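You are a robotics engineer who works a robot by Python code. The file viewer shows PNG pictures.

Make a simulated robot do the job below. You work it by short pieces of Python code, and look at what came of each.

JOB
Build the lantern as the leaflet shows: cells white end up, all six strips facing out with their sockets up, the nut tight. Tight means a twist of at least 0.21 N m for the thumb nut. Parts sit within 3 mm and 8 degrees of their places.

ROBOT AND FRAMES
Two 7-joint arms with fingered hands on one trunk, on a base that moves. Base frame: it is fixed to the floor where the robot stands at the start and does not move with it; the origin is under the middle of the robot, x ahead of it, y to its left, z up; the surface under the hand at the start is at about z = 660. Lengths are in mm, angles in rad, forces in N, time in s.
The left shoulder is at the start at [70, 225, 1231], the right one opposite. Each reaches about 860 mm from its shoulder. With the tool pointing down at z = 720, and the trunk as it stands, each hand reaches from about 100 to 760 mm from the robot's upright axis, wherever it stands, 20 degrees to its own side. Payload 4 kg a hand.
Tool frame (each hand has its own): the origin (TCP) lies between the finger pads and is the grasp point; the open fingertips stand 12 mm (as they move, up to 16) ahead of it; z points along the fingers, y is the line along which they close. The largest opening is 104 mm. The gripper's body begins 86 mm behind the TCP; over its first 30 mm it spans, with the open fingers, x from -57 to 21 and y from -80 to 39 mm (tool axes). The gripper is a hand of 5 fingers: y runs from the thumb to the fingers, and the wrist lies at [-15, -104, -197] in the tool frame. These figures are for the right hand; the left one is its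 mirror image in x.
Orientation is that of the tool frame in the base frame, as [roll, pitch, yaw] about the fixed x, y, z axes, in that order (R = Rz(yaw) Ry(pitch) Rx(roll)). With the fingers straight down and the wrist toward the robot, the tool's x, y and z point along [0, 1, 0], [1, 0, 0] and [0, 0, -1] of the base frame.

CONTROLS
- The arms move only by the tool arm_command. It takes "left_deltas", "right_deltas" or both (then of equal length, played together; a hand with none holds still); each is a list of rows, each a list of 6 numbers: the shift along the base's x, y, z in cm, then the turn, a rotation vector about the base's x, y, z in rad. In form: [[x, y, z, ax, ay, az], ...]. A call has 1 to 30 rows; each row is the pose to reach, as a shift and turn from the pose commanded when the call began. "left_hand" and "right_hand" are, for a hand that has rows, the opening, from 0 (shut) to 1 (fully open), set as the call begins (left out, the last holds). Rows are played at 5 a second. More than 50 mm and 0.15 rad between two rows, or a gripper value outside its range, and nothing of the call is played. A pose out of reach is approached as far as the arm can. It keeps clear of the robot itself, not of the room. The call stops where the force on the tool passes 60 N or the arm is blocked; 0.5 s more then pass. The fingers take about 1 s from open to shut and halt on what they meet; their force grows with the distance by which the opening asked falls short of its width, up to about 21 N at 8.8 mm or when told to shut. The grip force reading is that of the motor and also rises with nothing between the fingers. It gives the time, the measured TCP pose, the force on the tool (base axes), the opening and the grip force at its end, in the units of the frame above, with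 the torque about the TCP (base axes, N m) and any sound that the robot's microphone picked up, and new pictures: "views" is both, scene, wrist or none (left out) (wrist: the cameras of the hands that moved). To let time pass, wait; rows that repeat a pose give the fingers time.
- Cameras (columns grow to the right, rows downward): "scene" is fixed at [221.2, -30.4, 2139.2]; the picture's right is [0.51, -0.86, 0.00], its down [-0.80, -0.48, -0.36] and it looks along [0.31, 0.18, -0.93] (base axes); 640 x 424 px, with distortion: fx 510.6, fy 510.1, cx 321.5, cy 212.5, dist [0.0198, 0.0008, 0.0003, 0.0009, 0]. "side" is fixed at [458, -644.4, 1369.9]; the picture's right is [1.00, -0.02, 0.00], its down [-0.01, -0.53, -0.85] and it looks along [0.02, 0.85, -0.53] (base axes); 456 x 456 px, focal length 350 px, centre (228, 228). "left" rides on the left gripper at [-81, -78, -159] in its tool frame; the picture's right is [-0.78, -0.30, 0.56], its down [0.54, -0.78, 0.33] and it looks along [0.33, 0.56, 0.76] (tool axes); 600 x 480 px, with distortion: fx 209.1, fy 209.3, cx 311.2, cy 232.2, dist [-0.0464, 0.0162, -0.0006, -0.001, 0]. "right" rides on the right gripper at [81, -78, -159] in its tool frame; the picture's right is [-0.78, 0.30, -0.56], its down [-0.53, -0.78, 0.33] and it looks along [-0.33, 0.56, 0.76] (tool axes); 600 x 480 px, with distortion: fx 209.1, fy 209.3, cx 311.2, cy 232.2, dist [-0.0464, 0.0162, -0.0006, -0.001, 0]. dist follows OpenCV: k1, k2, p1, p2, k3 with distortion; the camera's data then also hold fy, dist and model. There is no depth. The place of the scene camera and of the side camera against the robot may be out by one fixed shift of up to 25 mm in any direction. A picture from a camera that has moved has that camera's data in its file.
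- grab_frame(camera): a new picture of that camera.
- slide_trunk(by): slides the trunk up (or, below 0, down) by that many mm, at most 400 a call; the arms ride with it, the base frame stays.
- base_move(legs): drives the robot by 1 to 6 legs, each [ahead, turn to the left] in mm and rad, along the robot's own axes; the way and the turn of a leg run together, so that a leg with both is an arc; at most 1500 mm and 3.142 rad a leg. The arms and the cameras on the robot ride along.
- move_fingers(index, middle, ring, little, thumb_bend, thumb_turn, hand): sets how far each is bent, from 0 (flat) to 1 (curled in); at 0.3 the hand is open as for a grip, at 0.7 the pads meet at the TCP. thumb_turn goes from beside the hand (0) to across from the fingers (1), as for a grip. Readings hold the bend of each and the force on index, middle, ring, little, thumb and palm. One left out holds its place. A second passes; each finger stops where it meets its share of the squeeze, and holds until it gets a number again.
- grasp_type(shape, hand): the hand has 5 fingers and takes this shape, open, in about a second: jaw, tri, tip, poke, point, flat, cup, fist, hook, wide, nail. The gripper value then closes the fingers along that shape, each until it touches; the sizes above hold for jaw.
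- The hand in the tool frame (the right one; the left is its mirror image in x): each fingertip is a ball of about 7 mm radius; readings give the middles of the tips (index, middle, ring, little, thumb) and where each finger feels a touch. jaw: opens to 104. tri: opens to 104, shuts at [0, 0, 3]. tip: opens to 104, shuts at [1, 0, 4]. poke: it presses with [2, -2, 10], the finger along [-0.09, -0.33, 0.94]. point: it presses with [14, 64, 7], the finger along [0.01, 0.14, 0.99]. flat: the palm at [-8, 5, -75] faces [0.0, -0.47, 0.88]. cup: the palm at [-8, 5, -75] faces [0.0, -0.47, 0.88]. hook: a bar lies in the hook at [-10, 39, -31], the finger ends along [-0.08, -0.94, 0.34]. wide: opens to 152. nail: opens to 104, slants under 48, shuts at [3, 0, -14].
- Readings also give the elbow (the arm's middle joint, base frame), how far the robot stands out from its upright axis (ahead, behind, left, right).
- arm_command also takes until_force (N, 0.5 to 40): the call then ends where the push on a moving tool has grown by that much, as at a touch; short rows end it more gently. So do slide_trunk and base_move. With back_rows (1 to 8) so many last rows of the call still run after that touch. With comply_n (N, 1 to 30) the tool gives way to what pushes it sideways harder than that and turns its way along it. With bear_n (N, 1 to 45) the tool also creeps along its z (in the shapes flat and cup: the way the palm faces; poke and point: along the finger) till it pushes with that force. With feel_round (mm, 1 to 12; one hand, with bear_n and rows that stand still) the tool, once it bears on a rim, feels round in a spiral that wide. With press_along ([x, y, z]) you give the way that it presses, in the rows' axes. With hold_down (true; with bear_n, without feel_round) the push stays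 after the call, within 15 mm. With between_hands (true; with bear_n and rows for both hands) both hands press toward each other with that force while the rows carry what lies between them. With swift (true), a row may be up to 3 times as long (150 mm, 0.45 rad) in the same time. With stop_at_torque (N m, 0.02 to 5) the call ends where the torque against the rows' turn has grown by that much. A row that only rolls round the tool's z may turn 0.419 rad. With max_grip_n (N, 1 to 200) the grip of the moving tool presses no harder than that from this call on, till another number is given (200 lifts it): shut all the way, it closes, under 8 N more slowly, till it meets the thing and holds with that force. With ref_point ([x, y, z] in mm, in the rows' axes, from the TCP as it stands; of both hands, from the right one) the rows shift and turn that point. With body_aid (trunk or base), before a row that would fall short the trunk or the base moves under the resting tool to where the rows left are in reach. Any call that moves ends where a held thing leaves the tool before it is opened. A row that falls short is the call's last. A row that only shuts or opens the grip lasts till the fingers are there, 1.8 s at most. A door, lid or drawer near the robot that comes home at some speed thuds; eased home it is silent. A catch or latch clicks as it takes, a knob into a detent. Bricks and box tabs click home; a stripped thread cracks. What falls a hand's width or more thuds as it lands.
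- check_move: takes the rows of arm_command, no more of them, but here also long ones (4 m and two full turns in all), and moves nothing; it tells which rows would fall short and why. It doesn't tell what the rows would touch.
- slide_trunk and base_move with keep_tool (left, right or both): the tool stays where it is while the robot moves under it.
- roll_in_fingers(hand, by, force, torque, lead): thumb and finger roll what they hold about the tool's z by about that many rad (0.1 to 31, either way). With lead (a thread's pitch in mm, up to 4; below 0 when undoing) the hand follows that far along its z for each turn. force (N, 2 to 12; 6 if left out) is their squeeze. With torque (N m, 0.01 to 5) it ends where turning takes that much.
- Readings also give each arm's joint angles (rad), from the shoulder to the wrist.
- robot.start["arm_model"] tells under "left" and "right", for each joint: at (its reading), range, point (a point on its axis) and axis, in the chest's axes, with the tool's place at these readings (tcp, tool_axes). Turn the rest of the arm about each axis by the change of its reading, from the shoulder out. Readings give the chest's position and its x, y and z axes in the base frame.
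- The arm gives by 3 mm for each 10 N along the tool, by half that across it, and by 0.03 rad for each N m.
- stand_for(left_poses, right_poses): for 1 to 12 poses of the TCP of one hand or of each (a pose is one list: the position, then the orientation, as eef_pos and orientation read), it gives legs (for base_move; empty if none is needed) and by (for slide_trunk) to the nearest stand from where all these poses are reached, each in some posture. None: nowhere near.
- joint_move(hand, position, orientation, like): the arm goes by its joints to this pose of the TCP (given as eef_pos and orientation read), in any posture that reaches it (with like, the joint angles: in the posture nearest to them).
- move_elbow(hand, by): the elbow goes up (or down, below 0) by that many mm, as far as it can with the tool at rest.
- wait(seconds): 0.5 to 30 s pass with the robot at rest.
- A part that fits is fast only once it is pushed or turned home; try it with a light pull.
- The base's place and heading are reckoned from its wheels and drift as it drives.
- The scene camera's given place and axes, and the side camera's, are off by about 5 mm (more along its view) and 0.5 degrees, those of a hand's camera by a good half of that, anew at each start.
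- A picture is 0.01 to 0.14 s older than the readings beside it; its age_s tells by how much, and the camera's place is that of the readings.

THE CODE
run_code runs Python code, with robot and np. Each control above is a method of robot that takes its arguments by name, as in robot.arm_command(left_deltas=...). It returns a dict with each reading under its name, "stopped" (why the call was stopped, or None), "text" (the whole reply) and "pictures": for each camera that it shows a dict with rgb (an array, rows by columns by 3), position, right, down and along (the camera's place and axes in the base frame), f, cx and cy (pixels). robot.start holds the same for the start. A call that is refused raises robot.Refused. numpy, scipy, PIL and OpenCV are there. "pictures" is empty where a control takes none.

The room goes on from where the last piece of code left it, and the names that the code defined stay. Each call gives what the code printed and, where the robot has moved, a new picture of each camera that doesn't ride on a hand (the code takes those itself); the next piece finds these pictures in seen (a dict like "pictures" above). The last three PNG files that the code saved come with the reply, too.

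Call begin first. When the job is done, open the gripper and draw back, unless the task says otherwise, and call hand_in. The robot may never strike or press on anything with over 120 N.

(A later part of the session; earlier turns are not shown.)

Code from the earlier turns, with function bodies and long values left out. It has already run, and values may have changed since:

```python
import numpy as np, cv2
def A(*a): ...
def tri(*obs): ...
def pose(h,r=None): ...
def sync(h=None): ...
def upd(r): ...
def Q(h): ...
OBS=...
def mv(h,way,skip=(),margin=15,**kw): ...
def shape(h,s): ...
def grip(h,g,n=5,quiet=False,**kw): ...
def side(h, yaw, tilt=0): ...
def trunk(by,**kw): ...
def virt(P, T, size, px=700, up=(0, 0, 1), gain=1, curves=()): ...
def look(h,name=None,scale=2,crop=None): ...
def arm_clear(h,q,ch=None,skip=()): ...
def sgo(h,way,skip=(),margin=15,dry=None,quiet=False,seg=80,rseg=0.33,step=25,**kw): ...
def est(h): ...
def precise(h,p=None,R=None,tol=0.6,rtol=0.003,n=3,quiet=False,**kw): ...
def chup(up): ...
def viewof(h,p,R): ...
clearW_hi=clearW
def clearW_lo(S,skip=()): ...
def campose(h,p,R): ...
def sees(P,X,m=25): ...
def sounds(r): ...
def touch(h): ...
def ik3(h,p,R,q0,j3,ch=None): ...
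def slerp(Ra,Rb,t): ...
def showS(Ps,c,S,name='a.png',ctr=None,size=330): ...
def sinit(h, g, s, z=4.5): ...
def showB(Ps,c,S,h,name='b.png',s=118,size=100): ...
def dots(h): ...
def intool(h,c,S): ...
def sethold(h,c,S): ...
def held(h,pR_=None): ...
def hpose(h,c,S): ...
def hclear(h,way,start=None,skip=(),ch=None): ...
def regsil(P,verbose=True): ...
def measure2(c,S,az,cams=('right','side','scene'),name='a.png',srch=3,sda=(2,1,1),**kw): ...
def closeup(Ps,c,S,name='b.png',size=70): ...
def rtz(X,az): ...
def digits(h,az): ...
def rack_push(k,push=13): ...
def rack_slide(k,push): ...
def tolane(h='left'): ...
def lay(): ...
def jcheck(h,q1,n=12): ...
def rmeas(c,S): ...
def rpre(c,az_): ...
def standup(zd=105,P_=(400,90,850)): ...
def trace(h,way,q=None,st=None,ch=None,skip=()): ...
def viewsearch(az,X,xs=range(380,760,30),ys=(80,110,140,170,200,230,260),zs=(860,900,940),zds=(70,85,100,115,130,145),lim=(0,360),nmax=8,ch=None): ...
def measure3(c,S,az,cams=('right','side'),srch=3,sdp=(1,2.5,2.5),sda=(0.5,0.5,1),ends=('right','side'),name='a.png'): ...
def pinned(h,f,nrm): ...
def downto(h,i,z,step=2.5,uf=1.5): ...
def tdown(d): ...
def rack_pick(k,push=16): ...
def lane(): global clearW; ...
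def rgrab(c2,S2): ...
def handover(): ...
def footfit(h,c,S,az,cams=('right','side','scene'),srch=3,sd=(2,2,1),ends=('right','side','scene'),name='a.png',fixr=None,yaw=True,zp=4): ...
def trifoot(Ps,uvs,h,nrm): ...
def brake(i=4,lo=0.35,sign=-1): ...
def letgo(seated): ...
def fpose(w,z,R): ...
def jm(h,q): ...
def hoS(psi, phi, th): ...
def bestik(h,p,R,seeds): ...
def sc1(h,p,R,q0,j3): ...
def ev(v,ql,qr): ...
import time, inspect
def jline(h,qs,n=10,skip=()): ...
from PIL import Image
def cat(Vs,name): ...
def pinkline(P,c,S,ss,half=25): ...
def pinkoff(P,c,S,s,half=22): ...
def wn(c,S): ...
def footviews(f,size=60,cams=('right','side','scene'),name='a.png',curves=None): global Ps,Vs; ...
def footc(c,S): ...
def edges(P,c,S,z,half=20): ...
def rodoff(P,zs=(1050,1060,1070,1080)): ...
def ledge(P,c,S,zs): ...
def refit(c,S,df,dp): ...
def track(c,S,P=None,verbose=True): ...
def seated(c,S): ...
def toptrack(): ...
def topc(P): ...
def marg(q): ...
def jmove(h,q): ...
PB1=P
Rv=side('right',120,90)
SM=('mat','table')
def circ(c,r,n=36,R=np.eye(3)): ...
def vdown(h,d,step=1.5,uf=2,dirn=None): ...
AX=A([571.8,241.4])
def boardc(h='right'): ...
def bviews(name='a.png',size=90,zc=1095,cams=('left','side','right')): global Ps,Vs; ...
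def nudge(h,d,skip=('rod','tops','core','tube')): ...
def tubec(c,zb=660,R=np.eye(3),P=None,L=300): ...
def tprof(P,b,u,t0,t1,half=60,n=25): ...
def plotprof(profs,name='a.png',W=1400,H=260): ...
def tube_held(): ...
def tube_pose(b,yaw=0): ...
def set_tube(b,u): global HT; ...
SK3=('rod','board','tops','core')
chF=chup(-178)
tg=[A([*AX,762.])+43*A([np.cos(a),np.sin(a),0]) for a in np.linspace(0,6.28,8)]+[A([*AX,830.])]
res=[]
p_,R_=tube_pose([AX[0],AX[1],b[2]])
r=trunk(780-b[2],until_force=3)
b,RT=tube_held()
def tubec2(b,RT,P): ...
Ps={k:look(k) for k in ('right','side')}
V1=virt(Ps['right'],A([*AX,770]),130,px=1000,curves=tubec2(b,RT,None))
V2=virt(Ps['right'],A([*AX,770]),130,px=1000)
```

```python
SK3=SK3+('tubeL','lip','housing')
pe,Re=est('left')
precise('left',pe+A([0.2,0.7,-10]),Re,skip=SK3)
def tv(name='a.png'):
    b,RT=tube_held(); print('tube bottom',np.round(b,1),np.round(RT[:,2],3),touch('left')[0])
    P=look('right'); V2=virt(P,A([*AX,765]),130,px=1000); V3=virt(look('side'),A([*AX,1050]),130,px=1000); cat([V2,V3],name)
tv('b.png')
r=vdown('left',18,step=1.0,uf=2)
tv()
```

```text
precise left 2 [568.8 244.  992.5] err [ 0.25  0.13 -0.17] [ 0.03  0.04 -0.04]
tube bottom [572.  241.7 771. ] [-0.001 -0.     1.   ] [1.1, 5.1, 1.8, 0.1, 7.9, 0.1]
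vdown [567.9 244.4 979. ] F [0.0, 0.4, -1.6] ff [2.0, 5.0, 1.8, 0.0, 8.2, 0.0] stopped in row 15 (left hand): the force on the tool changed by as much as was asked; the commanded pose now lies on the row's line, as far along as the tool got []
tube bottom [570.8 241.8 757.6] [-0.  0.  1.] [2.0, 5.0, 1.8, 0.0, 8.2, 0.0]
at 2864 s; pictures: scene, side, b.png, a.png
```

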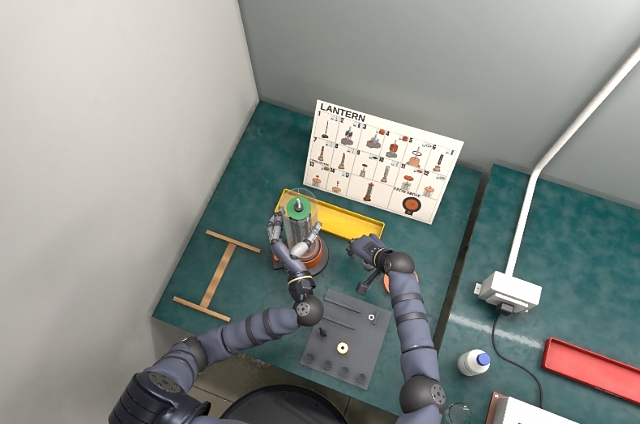

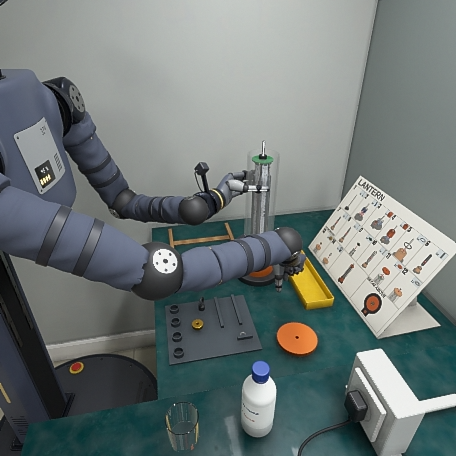

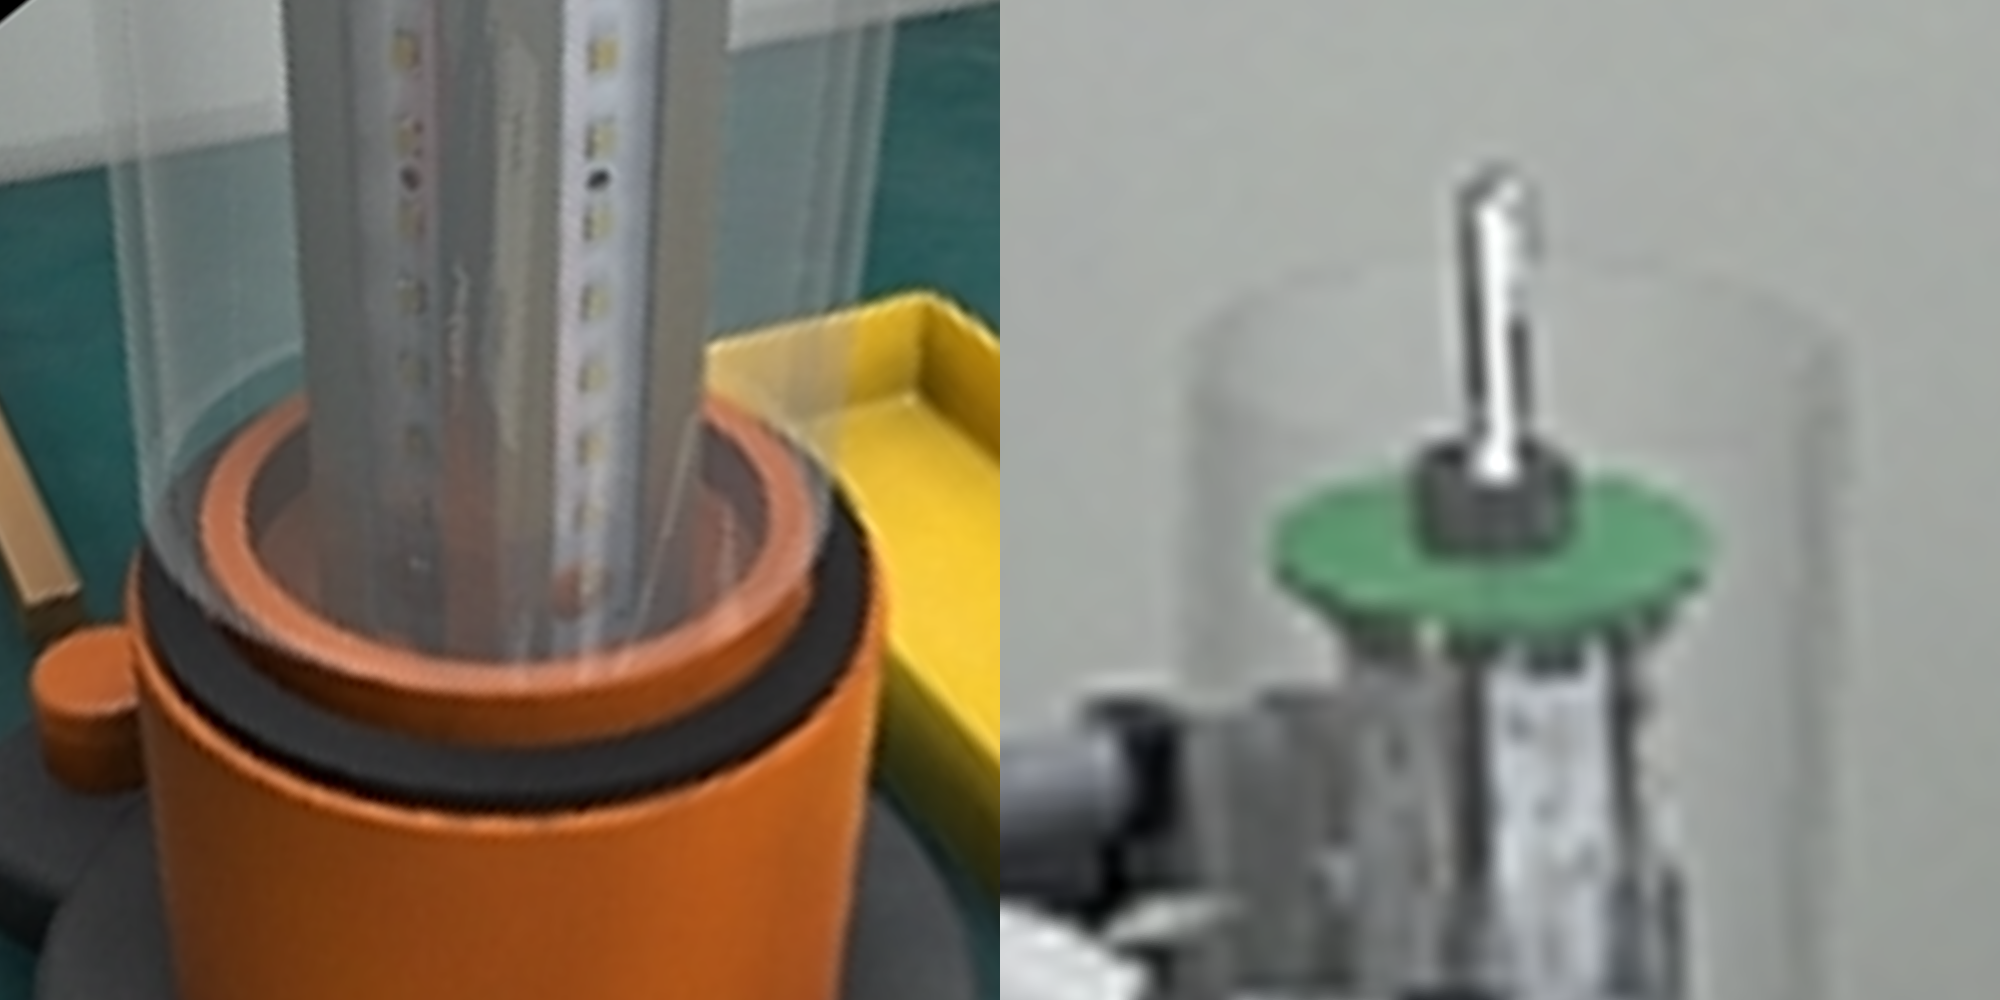

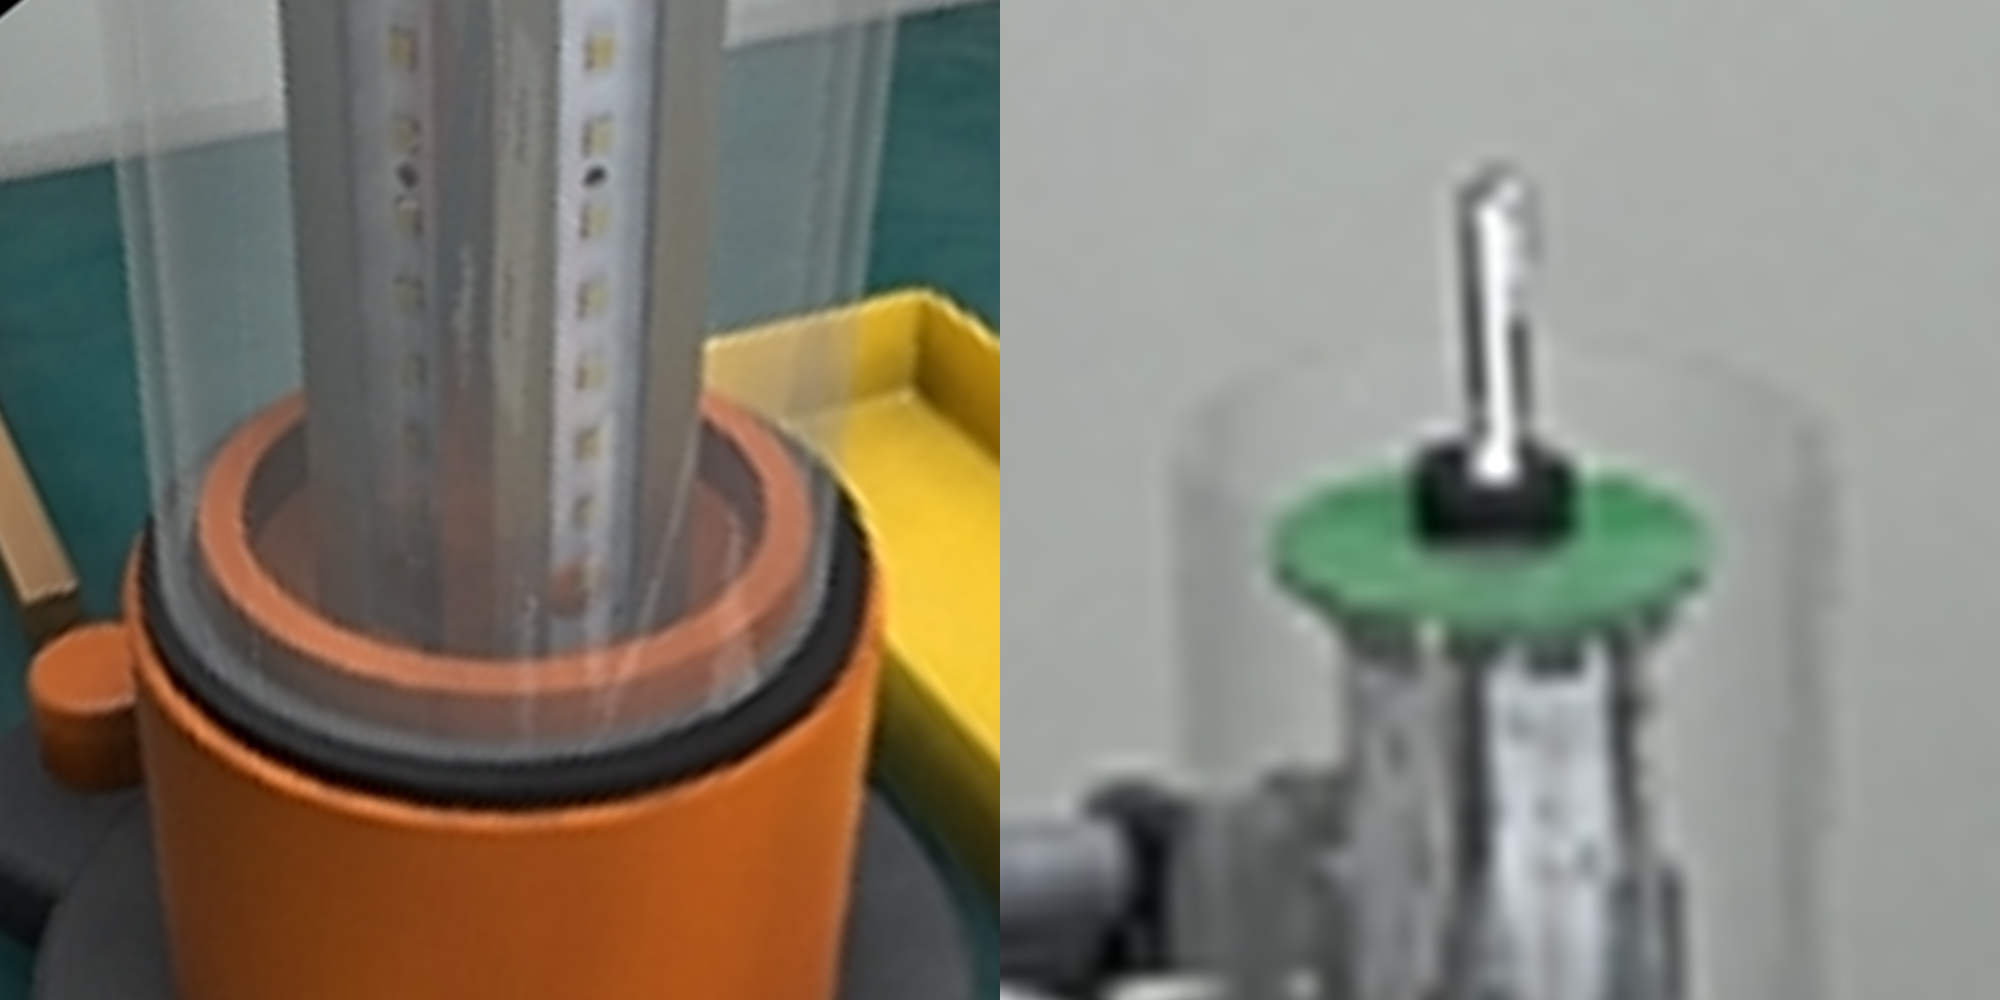

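```python
r=vdown('left',3,step=0.5,uf=2.5)
r=robot.wait(seconds=0.6); upd(r); print(r['left_mean force'])
r=grip('left',1.0); print(sounds(r))
r=robot.wait(seconds=1.0); upd(r); print(sounds(r),touch('left'))
tv()
```

```text
vdown [567.5 244.2 978.7] F [-1.1, 0.4, -1.0] ff [2.0, 5.0, 1.8, 0.0, 8.3, 0.0] stopped in row 5 (left hand): the force on the tool changed by as much as was asked; the commanded pose now lies on the row's line, as far along as the tool got []
[-0.21, 0.08, -1.76]
L t=2868 p [567.5, 244.6, 977.9] F [0.1, -0.8, -0.1] T [0.0, -0.02, -0.04] gap 101.5 grip 0.0 ff [0.0, 0.0, 0.0, 0.0, 0.0, 0.0]  
[]
[] [[0.0, 0.0, 0.0, 0.1, 0.0, 0.0], [[-5.9, 57.7, 2.6], [10.4, 58.7, 3.7], [28.3, 60.3, 0.1], [43.3, 56.8, -18.7], [-0.6, -59.9, 2.5]], [[-7.2, 39.8, -1.2], [11.8, 39.5, 2.4], [25.8, 40.3, -1.4], None, [-0.2, -46.0, 3.0]]]
tube bottom [570.8 241.6 757.5] [-0.001  0.     1.   ] [0.0, 0.0, 0.0, 0.1, 0.0, 0.0]
at 2869 s; pictures: scene, side, a.png
```

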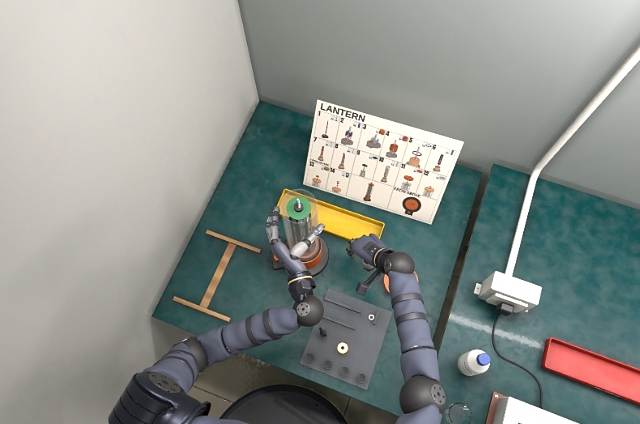

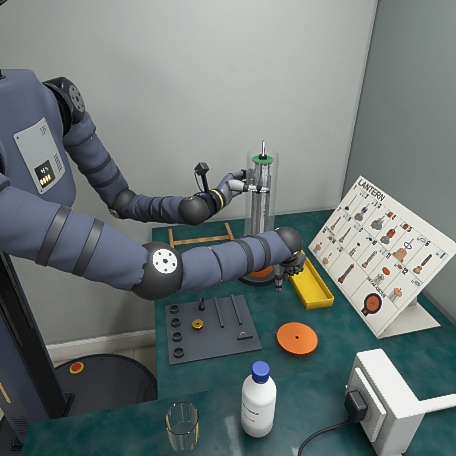

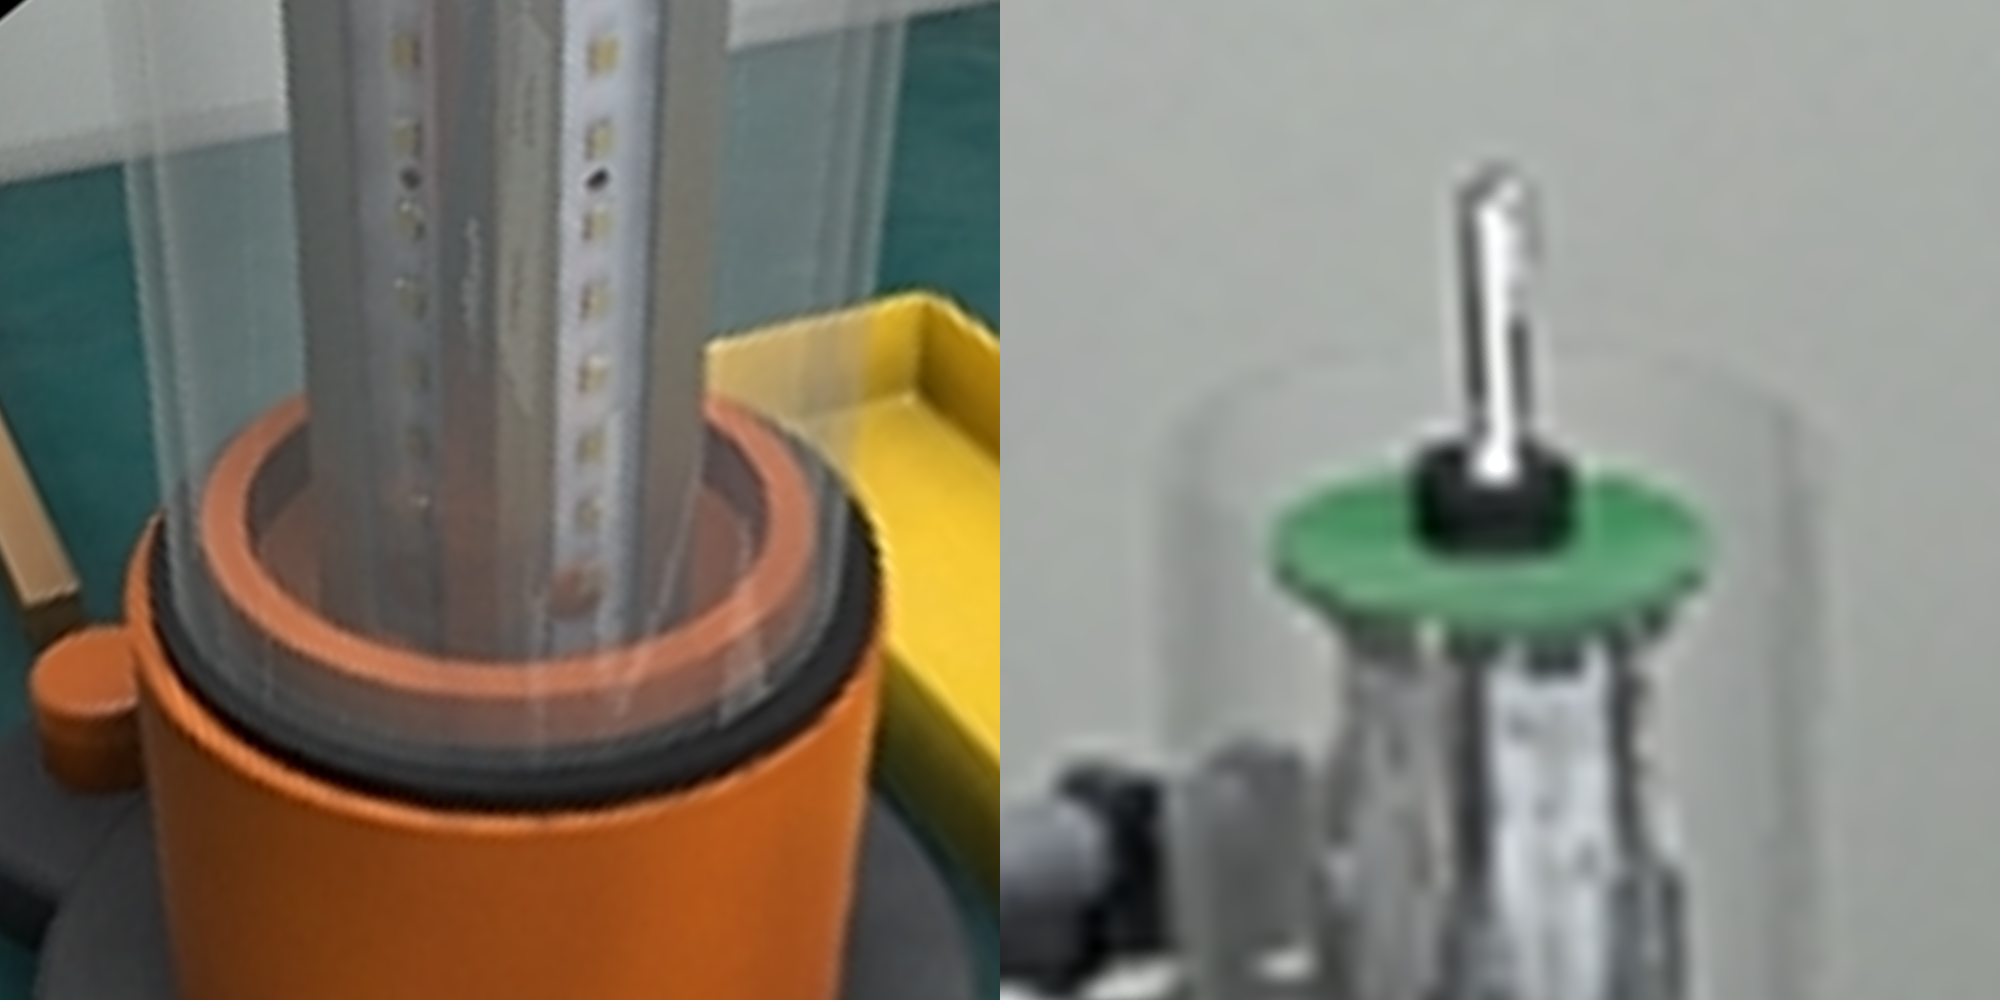

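```python
OBS['tubeL']=(A([*AX]),44,1059)
LD=A([647.4,-41.])
def lidc(c,zt=679,zb=660): return [circ([*c,zt],50,60),circ([*c,zb],50,60),circ([*c,zt],4.5,16)]
Pr_=look('right')
Vs=[virt(PB1,A([*LD,670.]),140,px=640,curves=lidc(LD)),virt(Pr_,A([*LD,670.]),140,px=640,curves=lidc(LD)),virt(look('left'),A([*LD,670.]),140,px=640,curves=lidc(LD))]
cat(Vs,'a.png')
sgo('right',[(A([560,-10,760.]),side('right',120,90))])
Pr2_=look('right'); cat([virt(Pr2_,A([*LD,670.]),140,px=800,curves=lidc(LD)),virt(Pr2_,A([*LD,670.]),140,px=800)],'b.png')
```

```text
R t=2872 p [558.1, -9.4, 761.4] F [0.2, -0.4, 0.0] T [0.02, 0.03, -0.02] gap 32.5 grip 0.0 ff [0.1, 0.0, 0.0, 0.1, 0.0, 0.0]  
  q [ 0.77   0.372 -1.162  1.525  0.513 -1.005  0.565] elbow [292.1, -326.6, 968.1] out [620.0, 270.0, 374.0, 404.0] chest z 1191.5 clear (np.float64(61.75566762745039), 'mat')
at 2872 s; pictures: scene, side, a.png, b.png
```

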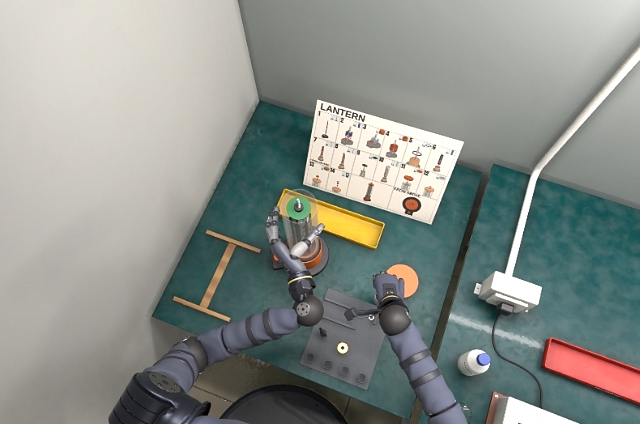

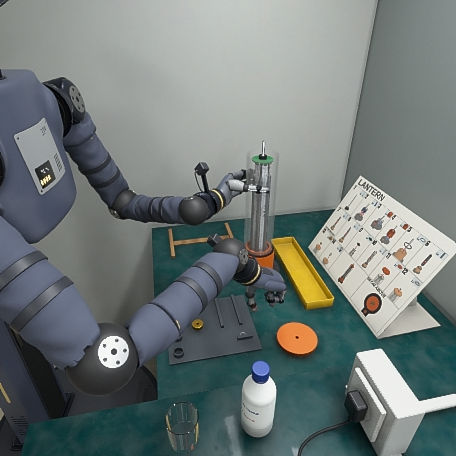

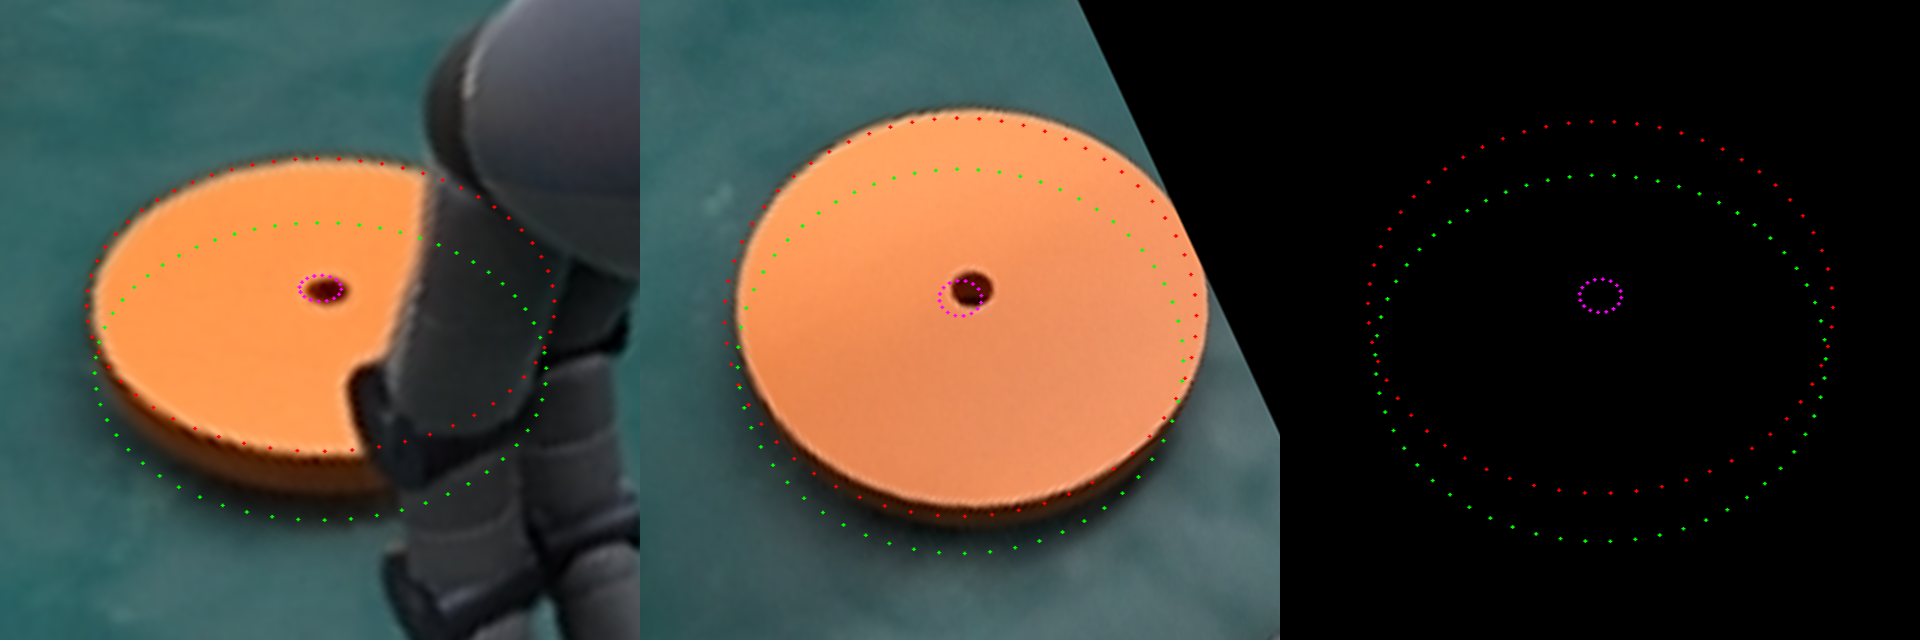

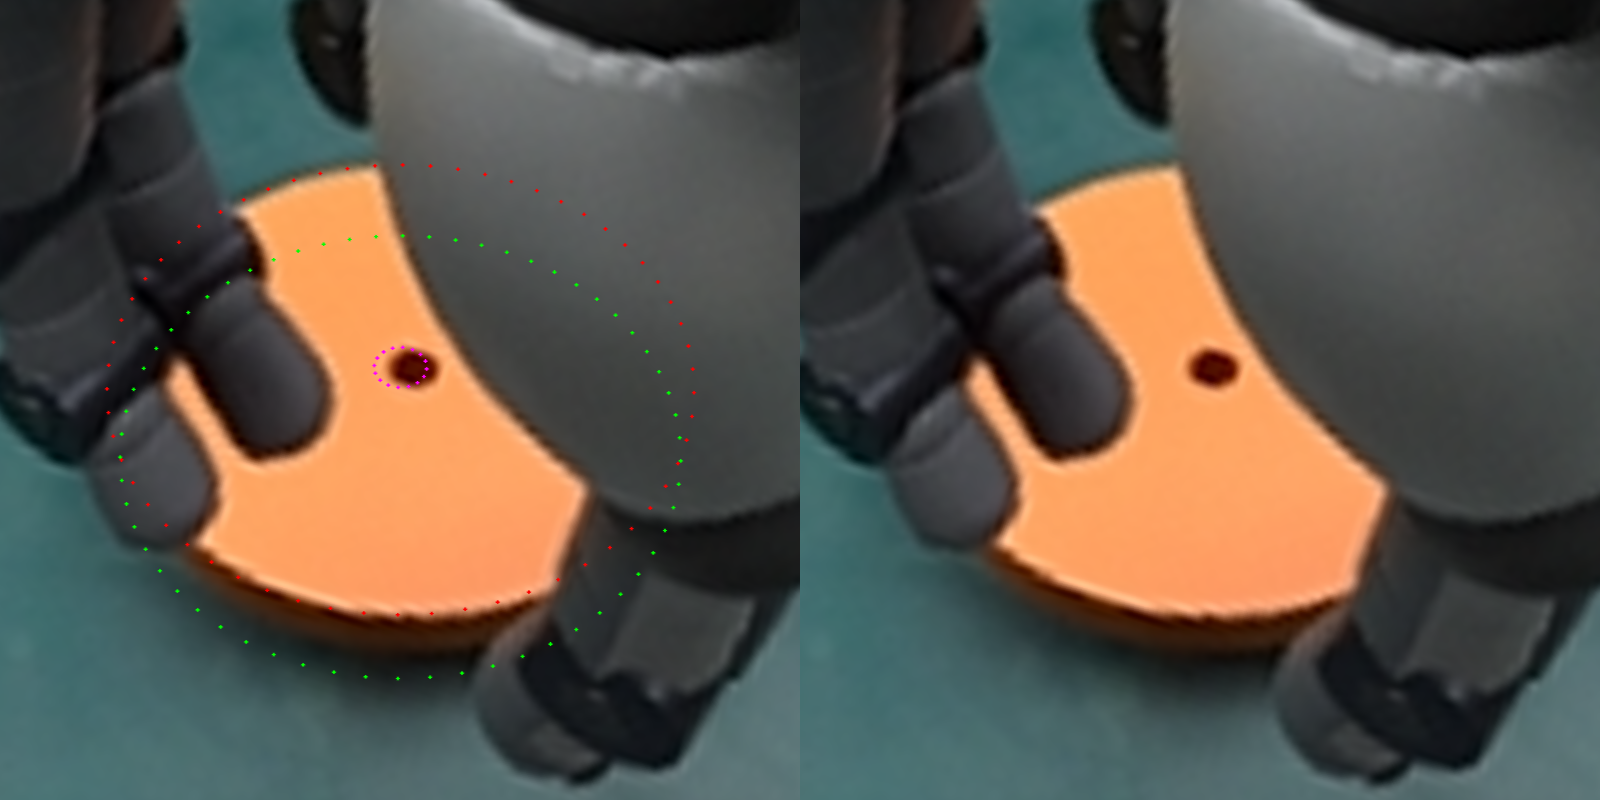

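```python
V3=virt(Pr2_,A([*LD,670.]),140,px=800)
X,res=tri((Vs[0],(328,291)),(Vs[1],(332,289)),(V3,(414,368))); print(X,res)
LD=X[:2].copy()
r=shape('right','wide'); print(touch('right'))
r=grip('right',0.82,max_grip_n=8); print(touch('right'))
```

```text
[646.962 -43.383 679.074] [0.7 1.1 0.5]
[[0.1, 0.1, 0.1, 0.1, 0.1, 0.0], [[5.9, 78.8, -12.2], [-11.5, 78.6, -10.0], [-30.0, 74.9, -12.1], [-47.1, 70.2, -28.7], [-0.1, -81.7, -14.7]], [[5.5, 10.9, 3.6], [-4.9, 11.5, 4.2], None, None, [-0.6, -9.9, 4.2]]]
R t=2875 p [558.1, -9.4, 761.5] F [0.1, 0.2, 0.0] T [0.0, 0.01, 0.0] gap 123.2 grip 0.1 ff [0.0, 0.0, 0.0, 0.0, 0.1, 0.0]  
[[0.0, 0.0, 0.0, 0.0, 0.1, 0.0], [[6.3, 68.8, -2.3], [-10.5, 69.2, -2.0], [-27.2, 70.1, -6.1], [-44.3, 66.2, -27.1], [0.2, -70.3, -4.0]], [[5.5, 10.9, 3.6], [-4.9, 11.5, 4.2], None, None, [-0.6, -9.9, 4.2]]]
at 2875 s; pictures: scene, side
```

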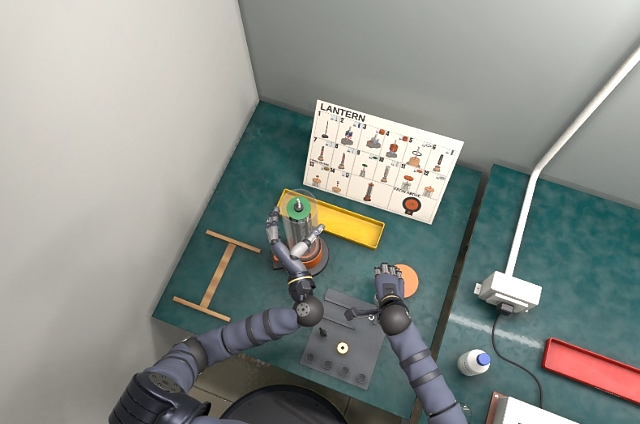

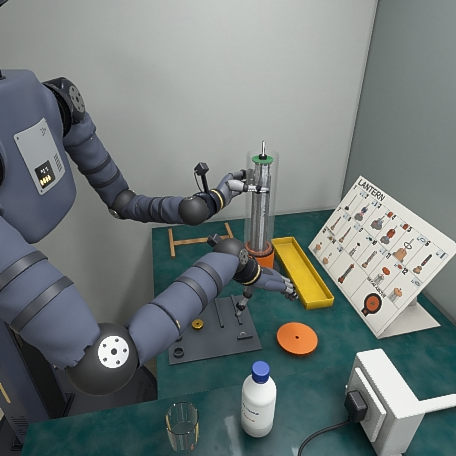

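```python
clearW=clearW_hi
pl_=A([*LD,0])+5*Rv[:,0]+0.5*Rv[:,1]
o=sgo('right',[(A([*pl_[:2],720.]),Rv),(A([*pl_[:2],677.]),Rv)],dry=(Q('right'),pose('right'),None),skip=SM); print(o[3:])
sgo('right',[(A([*pl_[:2],720.]),Rv)],skip=SM)
r=mv('right',(A([*pl_[:2],690.]),Rv),skip=SM,step=6,until_force=3)
precise('right',A([*pl_[:2],686.]),Rv,skip=SM)
P=look('right'); cat([virt(P,A([*LD,675.]),170,px=800,curves=lidc(LD,679,668.5)),virt(look('side'),A([*LD,675.]),170,px=800,curves=lidc(LD,679,668.5))],'a.png')
print(touch('right'))
```

```text
dry [645. -39. 677.] (46.7, 'tray3') 0 elbow moves [-44, -25] [ 0.59 -0.09 -0.29  0.87  0.28 -0.83 -0.32] elbow [ 268. -188.  929.] arm/body 75 89
((46.7, 'tray3'), 0)
R t=2878 p [645.1, -39.7, 721.5] F [0.2, 0.4, 0.3] T [-0.03, -0.02, 0.0] gap 123.7 grip 0.0 ff [0.0, 0.0, 0.0, 0.0, 0.1, 0.1]  
  q [ 0.714  0.152 -0.796  1.037  0.56  -0.869  0.044] elbow [294.8, -261.0, 953.3] out [734.0, 270.0, 373.0, 341.0] chest z 1190.9 clear (np.float64(47.5335776523455), 'bottle')
R t=2880 p [642.9, -38.4, 689.5] F [0.3, 0.0, 0.3] T [-0.02, 0.01, 0.05] gap 123.7 grip 0.0 ff [0.0, 0.0, 0.0, 0.0, 0.0, 0.1]  
precise right 2 [644.9 -38.8 686. ] err [ 0.6   0.37 -0.53] [ 0.11  0.04 -0.17]
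[[0.1, 0.0, 0.1, 0.1, 0.1, 0.1], [[6.3, 68.8, -2.3], [-10.5, 69.2, -2.0], [-27.2, 70.1, -6.1], [-44.3, 66.2, -27.1], [-0.2, -69.0, -3.9]], [[5.5, 10.9, 3.6], [-4.9, 11.5, 4.2], None, None, [-0.6, -9.9, 4.2]]]
at 2882 s; pictures: scene, side, a.png
```

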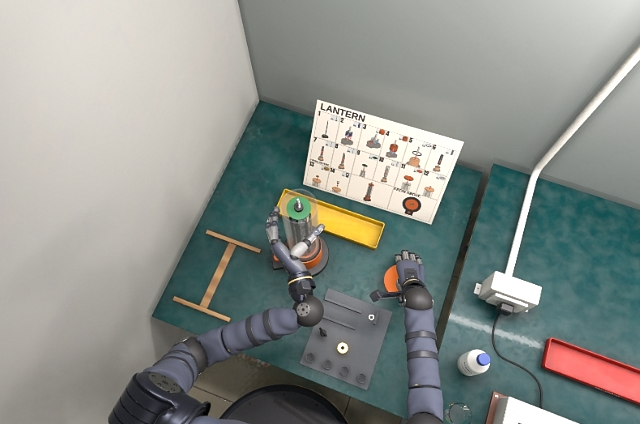

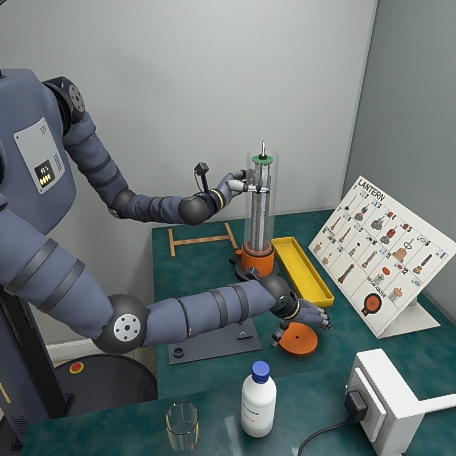

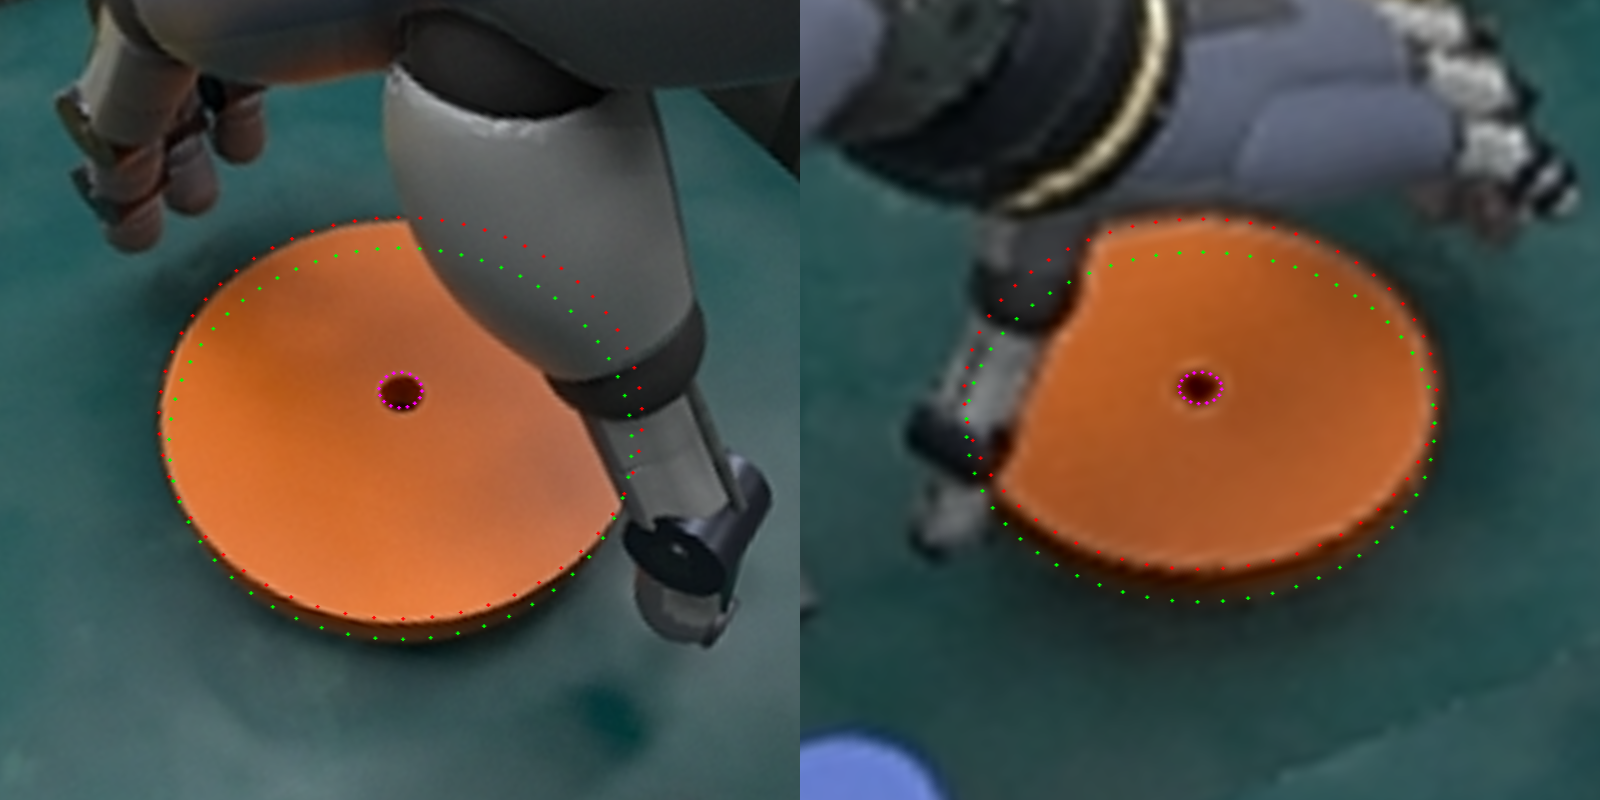

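```python
print(np.round(arm_clear('right',Q('right'))))
precise('right',A([*pl_[:2],676.]),Rv,skip=SM)
r=grip('right',0.72,max_grip_n=8); print(touch('right')[1])
r=grip('right',0.0,max_grip_n=7); print(touch('right'))
pe,Re=est('right'); HLd=Re.T@(A([*LD,679.])-pe); print(HLd)
r=mv('right',(pe+A([0,0,15.]),Re),skip=SM,step=3)
r=robot.wait(seconds=0.6); upd(r); print(r['right_mean force'],touch('right'))
def lid_held():
    pe,Re=est('right'); return pe+Re@HLd,Re@np.diag([1,-1,-1.])
def lidc2():
    c,R=lid_held(); u=R[:,2]
    return [circ(c,50,60,R),circ(c-10.5*u,50,60,R),circ(c,4.5,16,R),circ(c-19*u,39.5,60,R)]
c,R=lid_held()
cat([virt(look('right'),c,170,px=800,curves=lidc2()),virt(look('side'),c,170,px=800,curves=lidc2())],'a.png')
```

```text
[ 50. 139.]
precise right 2 [644.9 -38.8 676. ] err [0.17 0.29 0.31] [ 0.07  0.   -0.06]
R t=2887 p [645.7, -38.7, 676.7] F [0.1, 0.4, 0.3] T [0.01, -0.02, 0.01] gap 109.1 grip 0.0 ff [0.0, 0.0, 0.0, 0.1, 0.1, 0.0]  
[[6.0, 60.9, 1.4], [-11.0, 62.0, 3.7], [-26.0, 62.8, -0.8], [-43.0, 60.1, -20.6], [0.0, -61.3, 0.8]]
R t=2889 p [644.8, -38.4, 675.3] F [1.0, -0.4, 2.0] T [0.0, 0.07, 0.04] gap 95.6 grip 7.5 ff [3.7, 2.3, 1.2, 0.0, 6.9, 0.1]  
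[[3.7, 2.3, 1.2, 0.0, 6.9, 0.1], [[5.9, 55.3, 4.1], [-10.7, 54.7, 4.2], [-28.1, 50.2, -0.6], [-43.1, 49.8, -15.2], [0.8, -55.6, 2.9]], [[5.9, 48.6, -0.7], [-11.0, 48.5, 4.3], [-23.7, 45.2, 0.0], None, [0.6, -48.3, -1.3]]]
[-5.221 -0.241 -3.087]
R t=2891 p [645.1, -36.2, 691.6] F [-0.9, 0.5, -0.2] T [0.02, 0.03, -0.01] gap 93.3 grip 6.8 ff [3.3, 2.4, 1.1, 0.1, 6.8, 0.0]  
[-0.13, 0.22, -1.09] [[3.3, 2.4, 1.1, 0.0, 6.8, 0.0], [[5.9, 55.3, 4.1], [-10.7, 54.7, 4.2], [-28.1, 50.2, -0.6], [-43.1, 49.8, -15.2], [-1.0, -54.2, 3.1]], [[6.0, 48.9, -2.5], [-11.1, 48.6, 3.3], [-25.4, 45.5, -0.2], None, [1.4, -48.7, -0.5]]]
at 2891 s; pictures: scene, side, a.png
```

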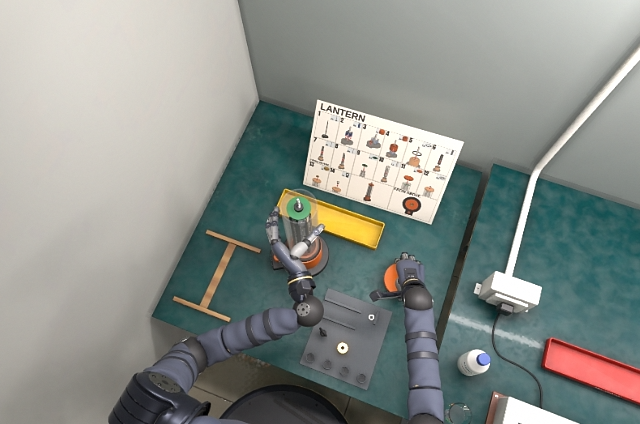

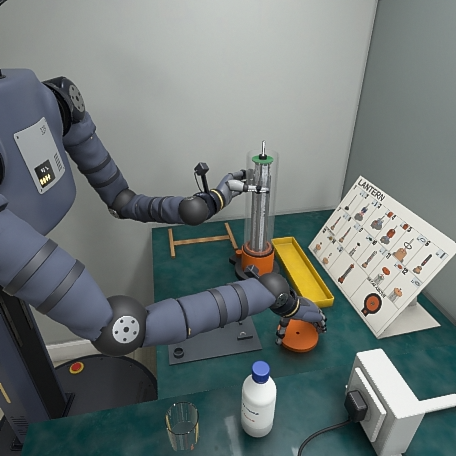

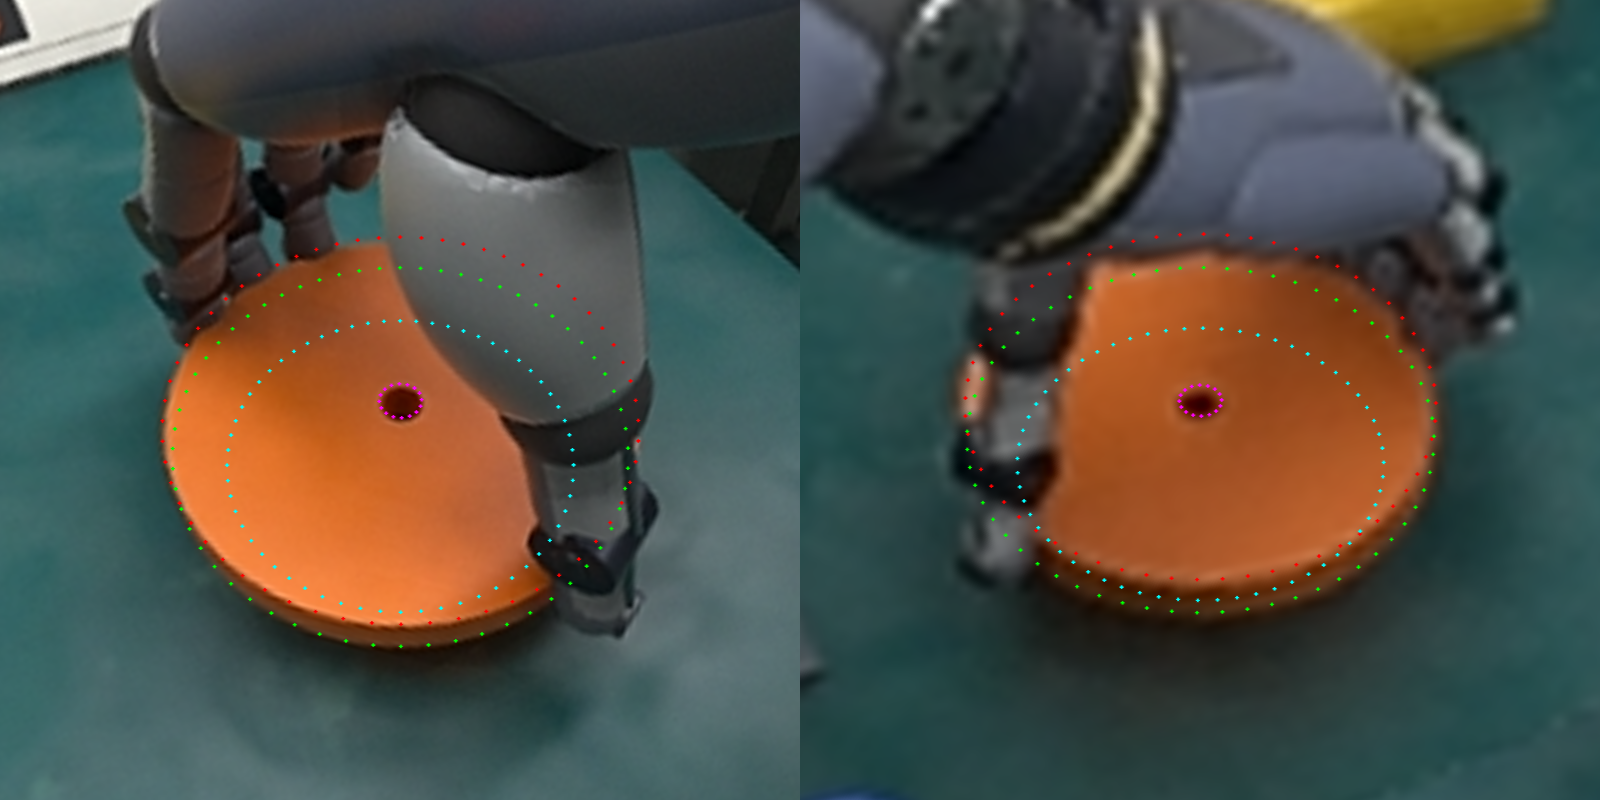

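```python
def lid_pose(c,yaw=140):
    R=side('right',yaw,90); return A(c)-R@HLd,R
mv('right',(A([640,-36,760.]),Rv),skip=SM,step=12)
clearW=clearW_lo
w=[lid_pose([620,-30,950],125),lid_pose([590,60,1140],135),lid_pose([*AX,1135])]
trace('right',w)
o=sgo('right',w,dry=(Q('right'),pose('right'),None)); print(o[3:])
sgo('right',w[:1],step=20); sgo('right',w[1:2],step=20); print(touch('right')[0])
```

```text
R t=2893 p [641.4, -34.9, 761.0] F [0.3, -0.5, -0.7] T [-0.02, 0.03, -0.02] gap 93.2 grip 6.6 ff [3.1, 2.3, 1.1, 0.0, 6.3, 0.1]  
[635. -34. 797.] zd 121 [ 0.74  0.2  -0.77  1.28  0.55 -1.09  0.12] 0.000 [ 68. 163.]
[631. -32. 835.] zd 122 [ 0.77  0.21 -0.75  1.36  0.57 -1.19  0.13] 0.000 [ 78. 171.]
[626. -30. 872.] zd 123 [ 0.81  0.22 -0.74  1.43  0.6  -1.28  0.14] 0.000 [ 86. 180.]
[622. -28. 910.] zd 124 [ 0.86  0.22 -0.72  1.49  0.64 -1.36  0.15] 0.000 [ 91. 188.]
[617. -26. 947.] zd 125 [ 0.92  0.22 -0.71  1.52  0.67 -1.44  0.16] 0.000 [ 98. 196.]
[611.  -8. 985.] zd 127 [ 0.99  0.18 -0.7   1.53  0.7  -1.52  0.17] 0.000 [103. 201.]
[ 605.   10. 1023.] zd 129 [ 1.06  0.14 -0.7   1.52  0.74 -1.58  0.18] 0.000 [111. 205.]
[ 599.   28. 1061.] zd 131 [ 1.14  0.09 -0.69  1.49  0.77 -1.64  0.18] 0.000 [127. 209.]
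[ 593.   46. 1099.] zd 133 [ 1.22  0.03 -0.67  1.45  0.8  -1.69  0.18] 0.000 [149. 212.]
[ 586.   64. 1137.] zd 135 [ 1.31 -0.02 -0.66  1.38  0.83 -1.72  0.17] 0.000 [177. 213.]
[ 583.  100. 1136.] zd 136 [ 1.34 -0.1  -0.69  1.31  0.81 -1.69  0.18] 0.000 [182. 206.]
[ 579.  136. 1135.] zd 137 [ 1.36 -0.17 -0.71  1.23  0.79 -1.65  0.19] 0.000 [177. 200.]
[ 575.  173. 1134.] zd 138 [ 1.4  -0.26 -0.74  1.12  0.78 -1.6   0.19] 0.000 [172. 193.]
[ 572.  209. 1133.] zd 139 [ 1.44 -0.34 -0.75  1.    0.77 -1.54  0.18] 0.000 [167. 185.]
[ 568.  245. 1132.] zd 140 [ 1.63 -0.34 -1.07  0.84  1.12 -1.33  0.25] 0.000 [166. 184.]
dry [ 568.  245. 1132.] (35.6, 'rod') 0.0 elbow moves [] [ 1.63 -0.34 -1.08  0.84  1.12 -1.33  0.25] elbow [ 373.  -99. 1218.] arm/body 166 184
((35.6, 'rod'), 0.0002)
R t=2896 p [616.4, -24.2, 948.1] F [0.5, -0.1, -0.9] T [0.02, 0.0, -0.01] gap 94.0 grip 7.5 ff [2.8, 2.5, 1.2, 0.1, 6.1, 0.0]  
  q [ 0.909  0.218 -0.698  1.532  0.665 -1.454  0.161] elbow [336.4, -287.7, 1004.3] out [693.0, 270.0, 373.0, 359.0] chest z 1190.9 clear (np.float64(97.80353326140815), 'dev')
R t=2900 p [586.5, 64.9, 1136.8] F [0.1, 1.0, -0.5] T [0.08, 0.05, 0.01] gap 95.3 grip 7.0 ff [2.8, 2.0, 1.1, 0.0, 5.5, 0.0]  
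  q [ 1.4    0.068 -0.819  1.386  0.991 -1.621  0.257] elbow [396.6, -234.5, 1147.8] out [662.0, 270.0, 373.0, 308.0] chest z 1189.6 clear (np.float64(115.30901399029628), 'tubeL')
[2.8, 2.0, 1.1, 0.0, 5.5, 0.0]
at 2900 s; pictures: scene, side
```

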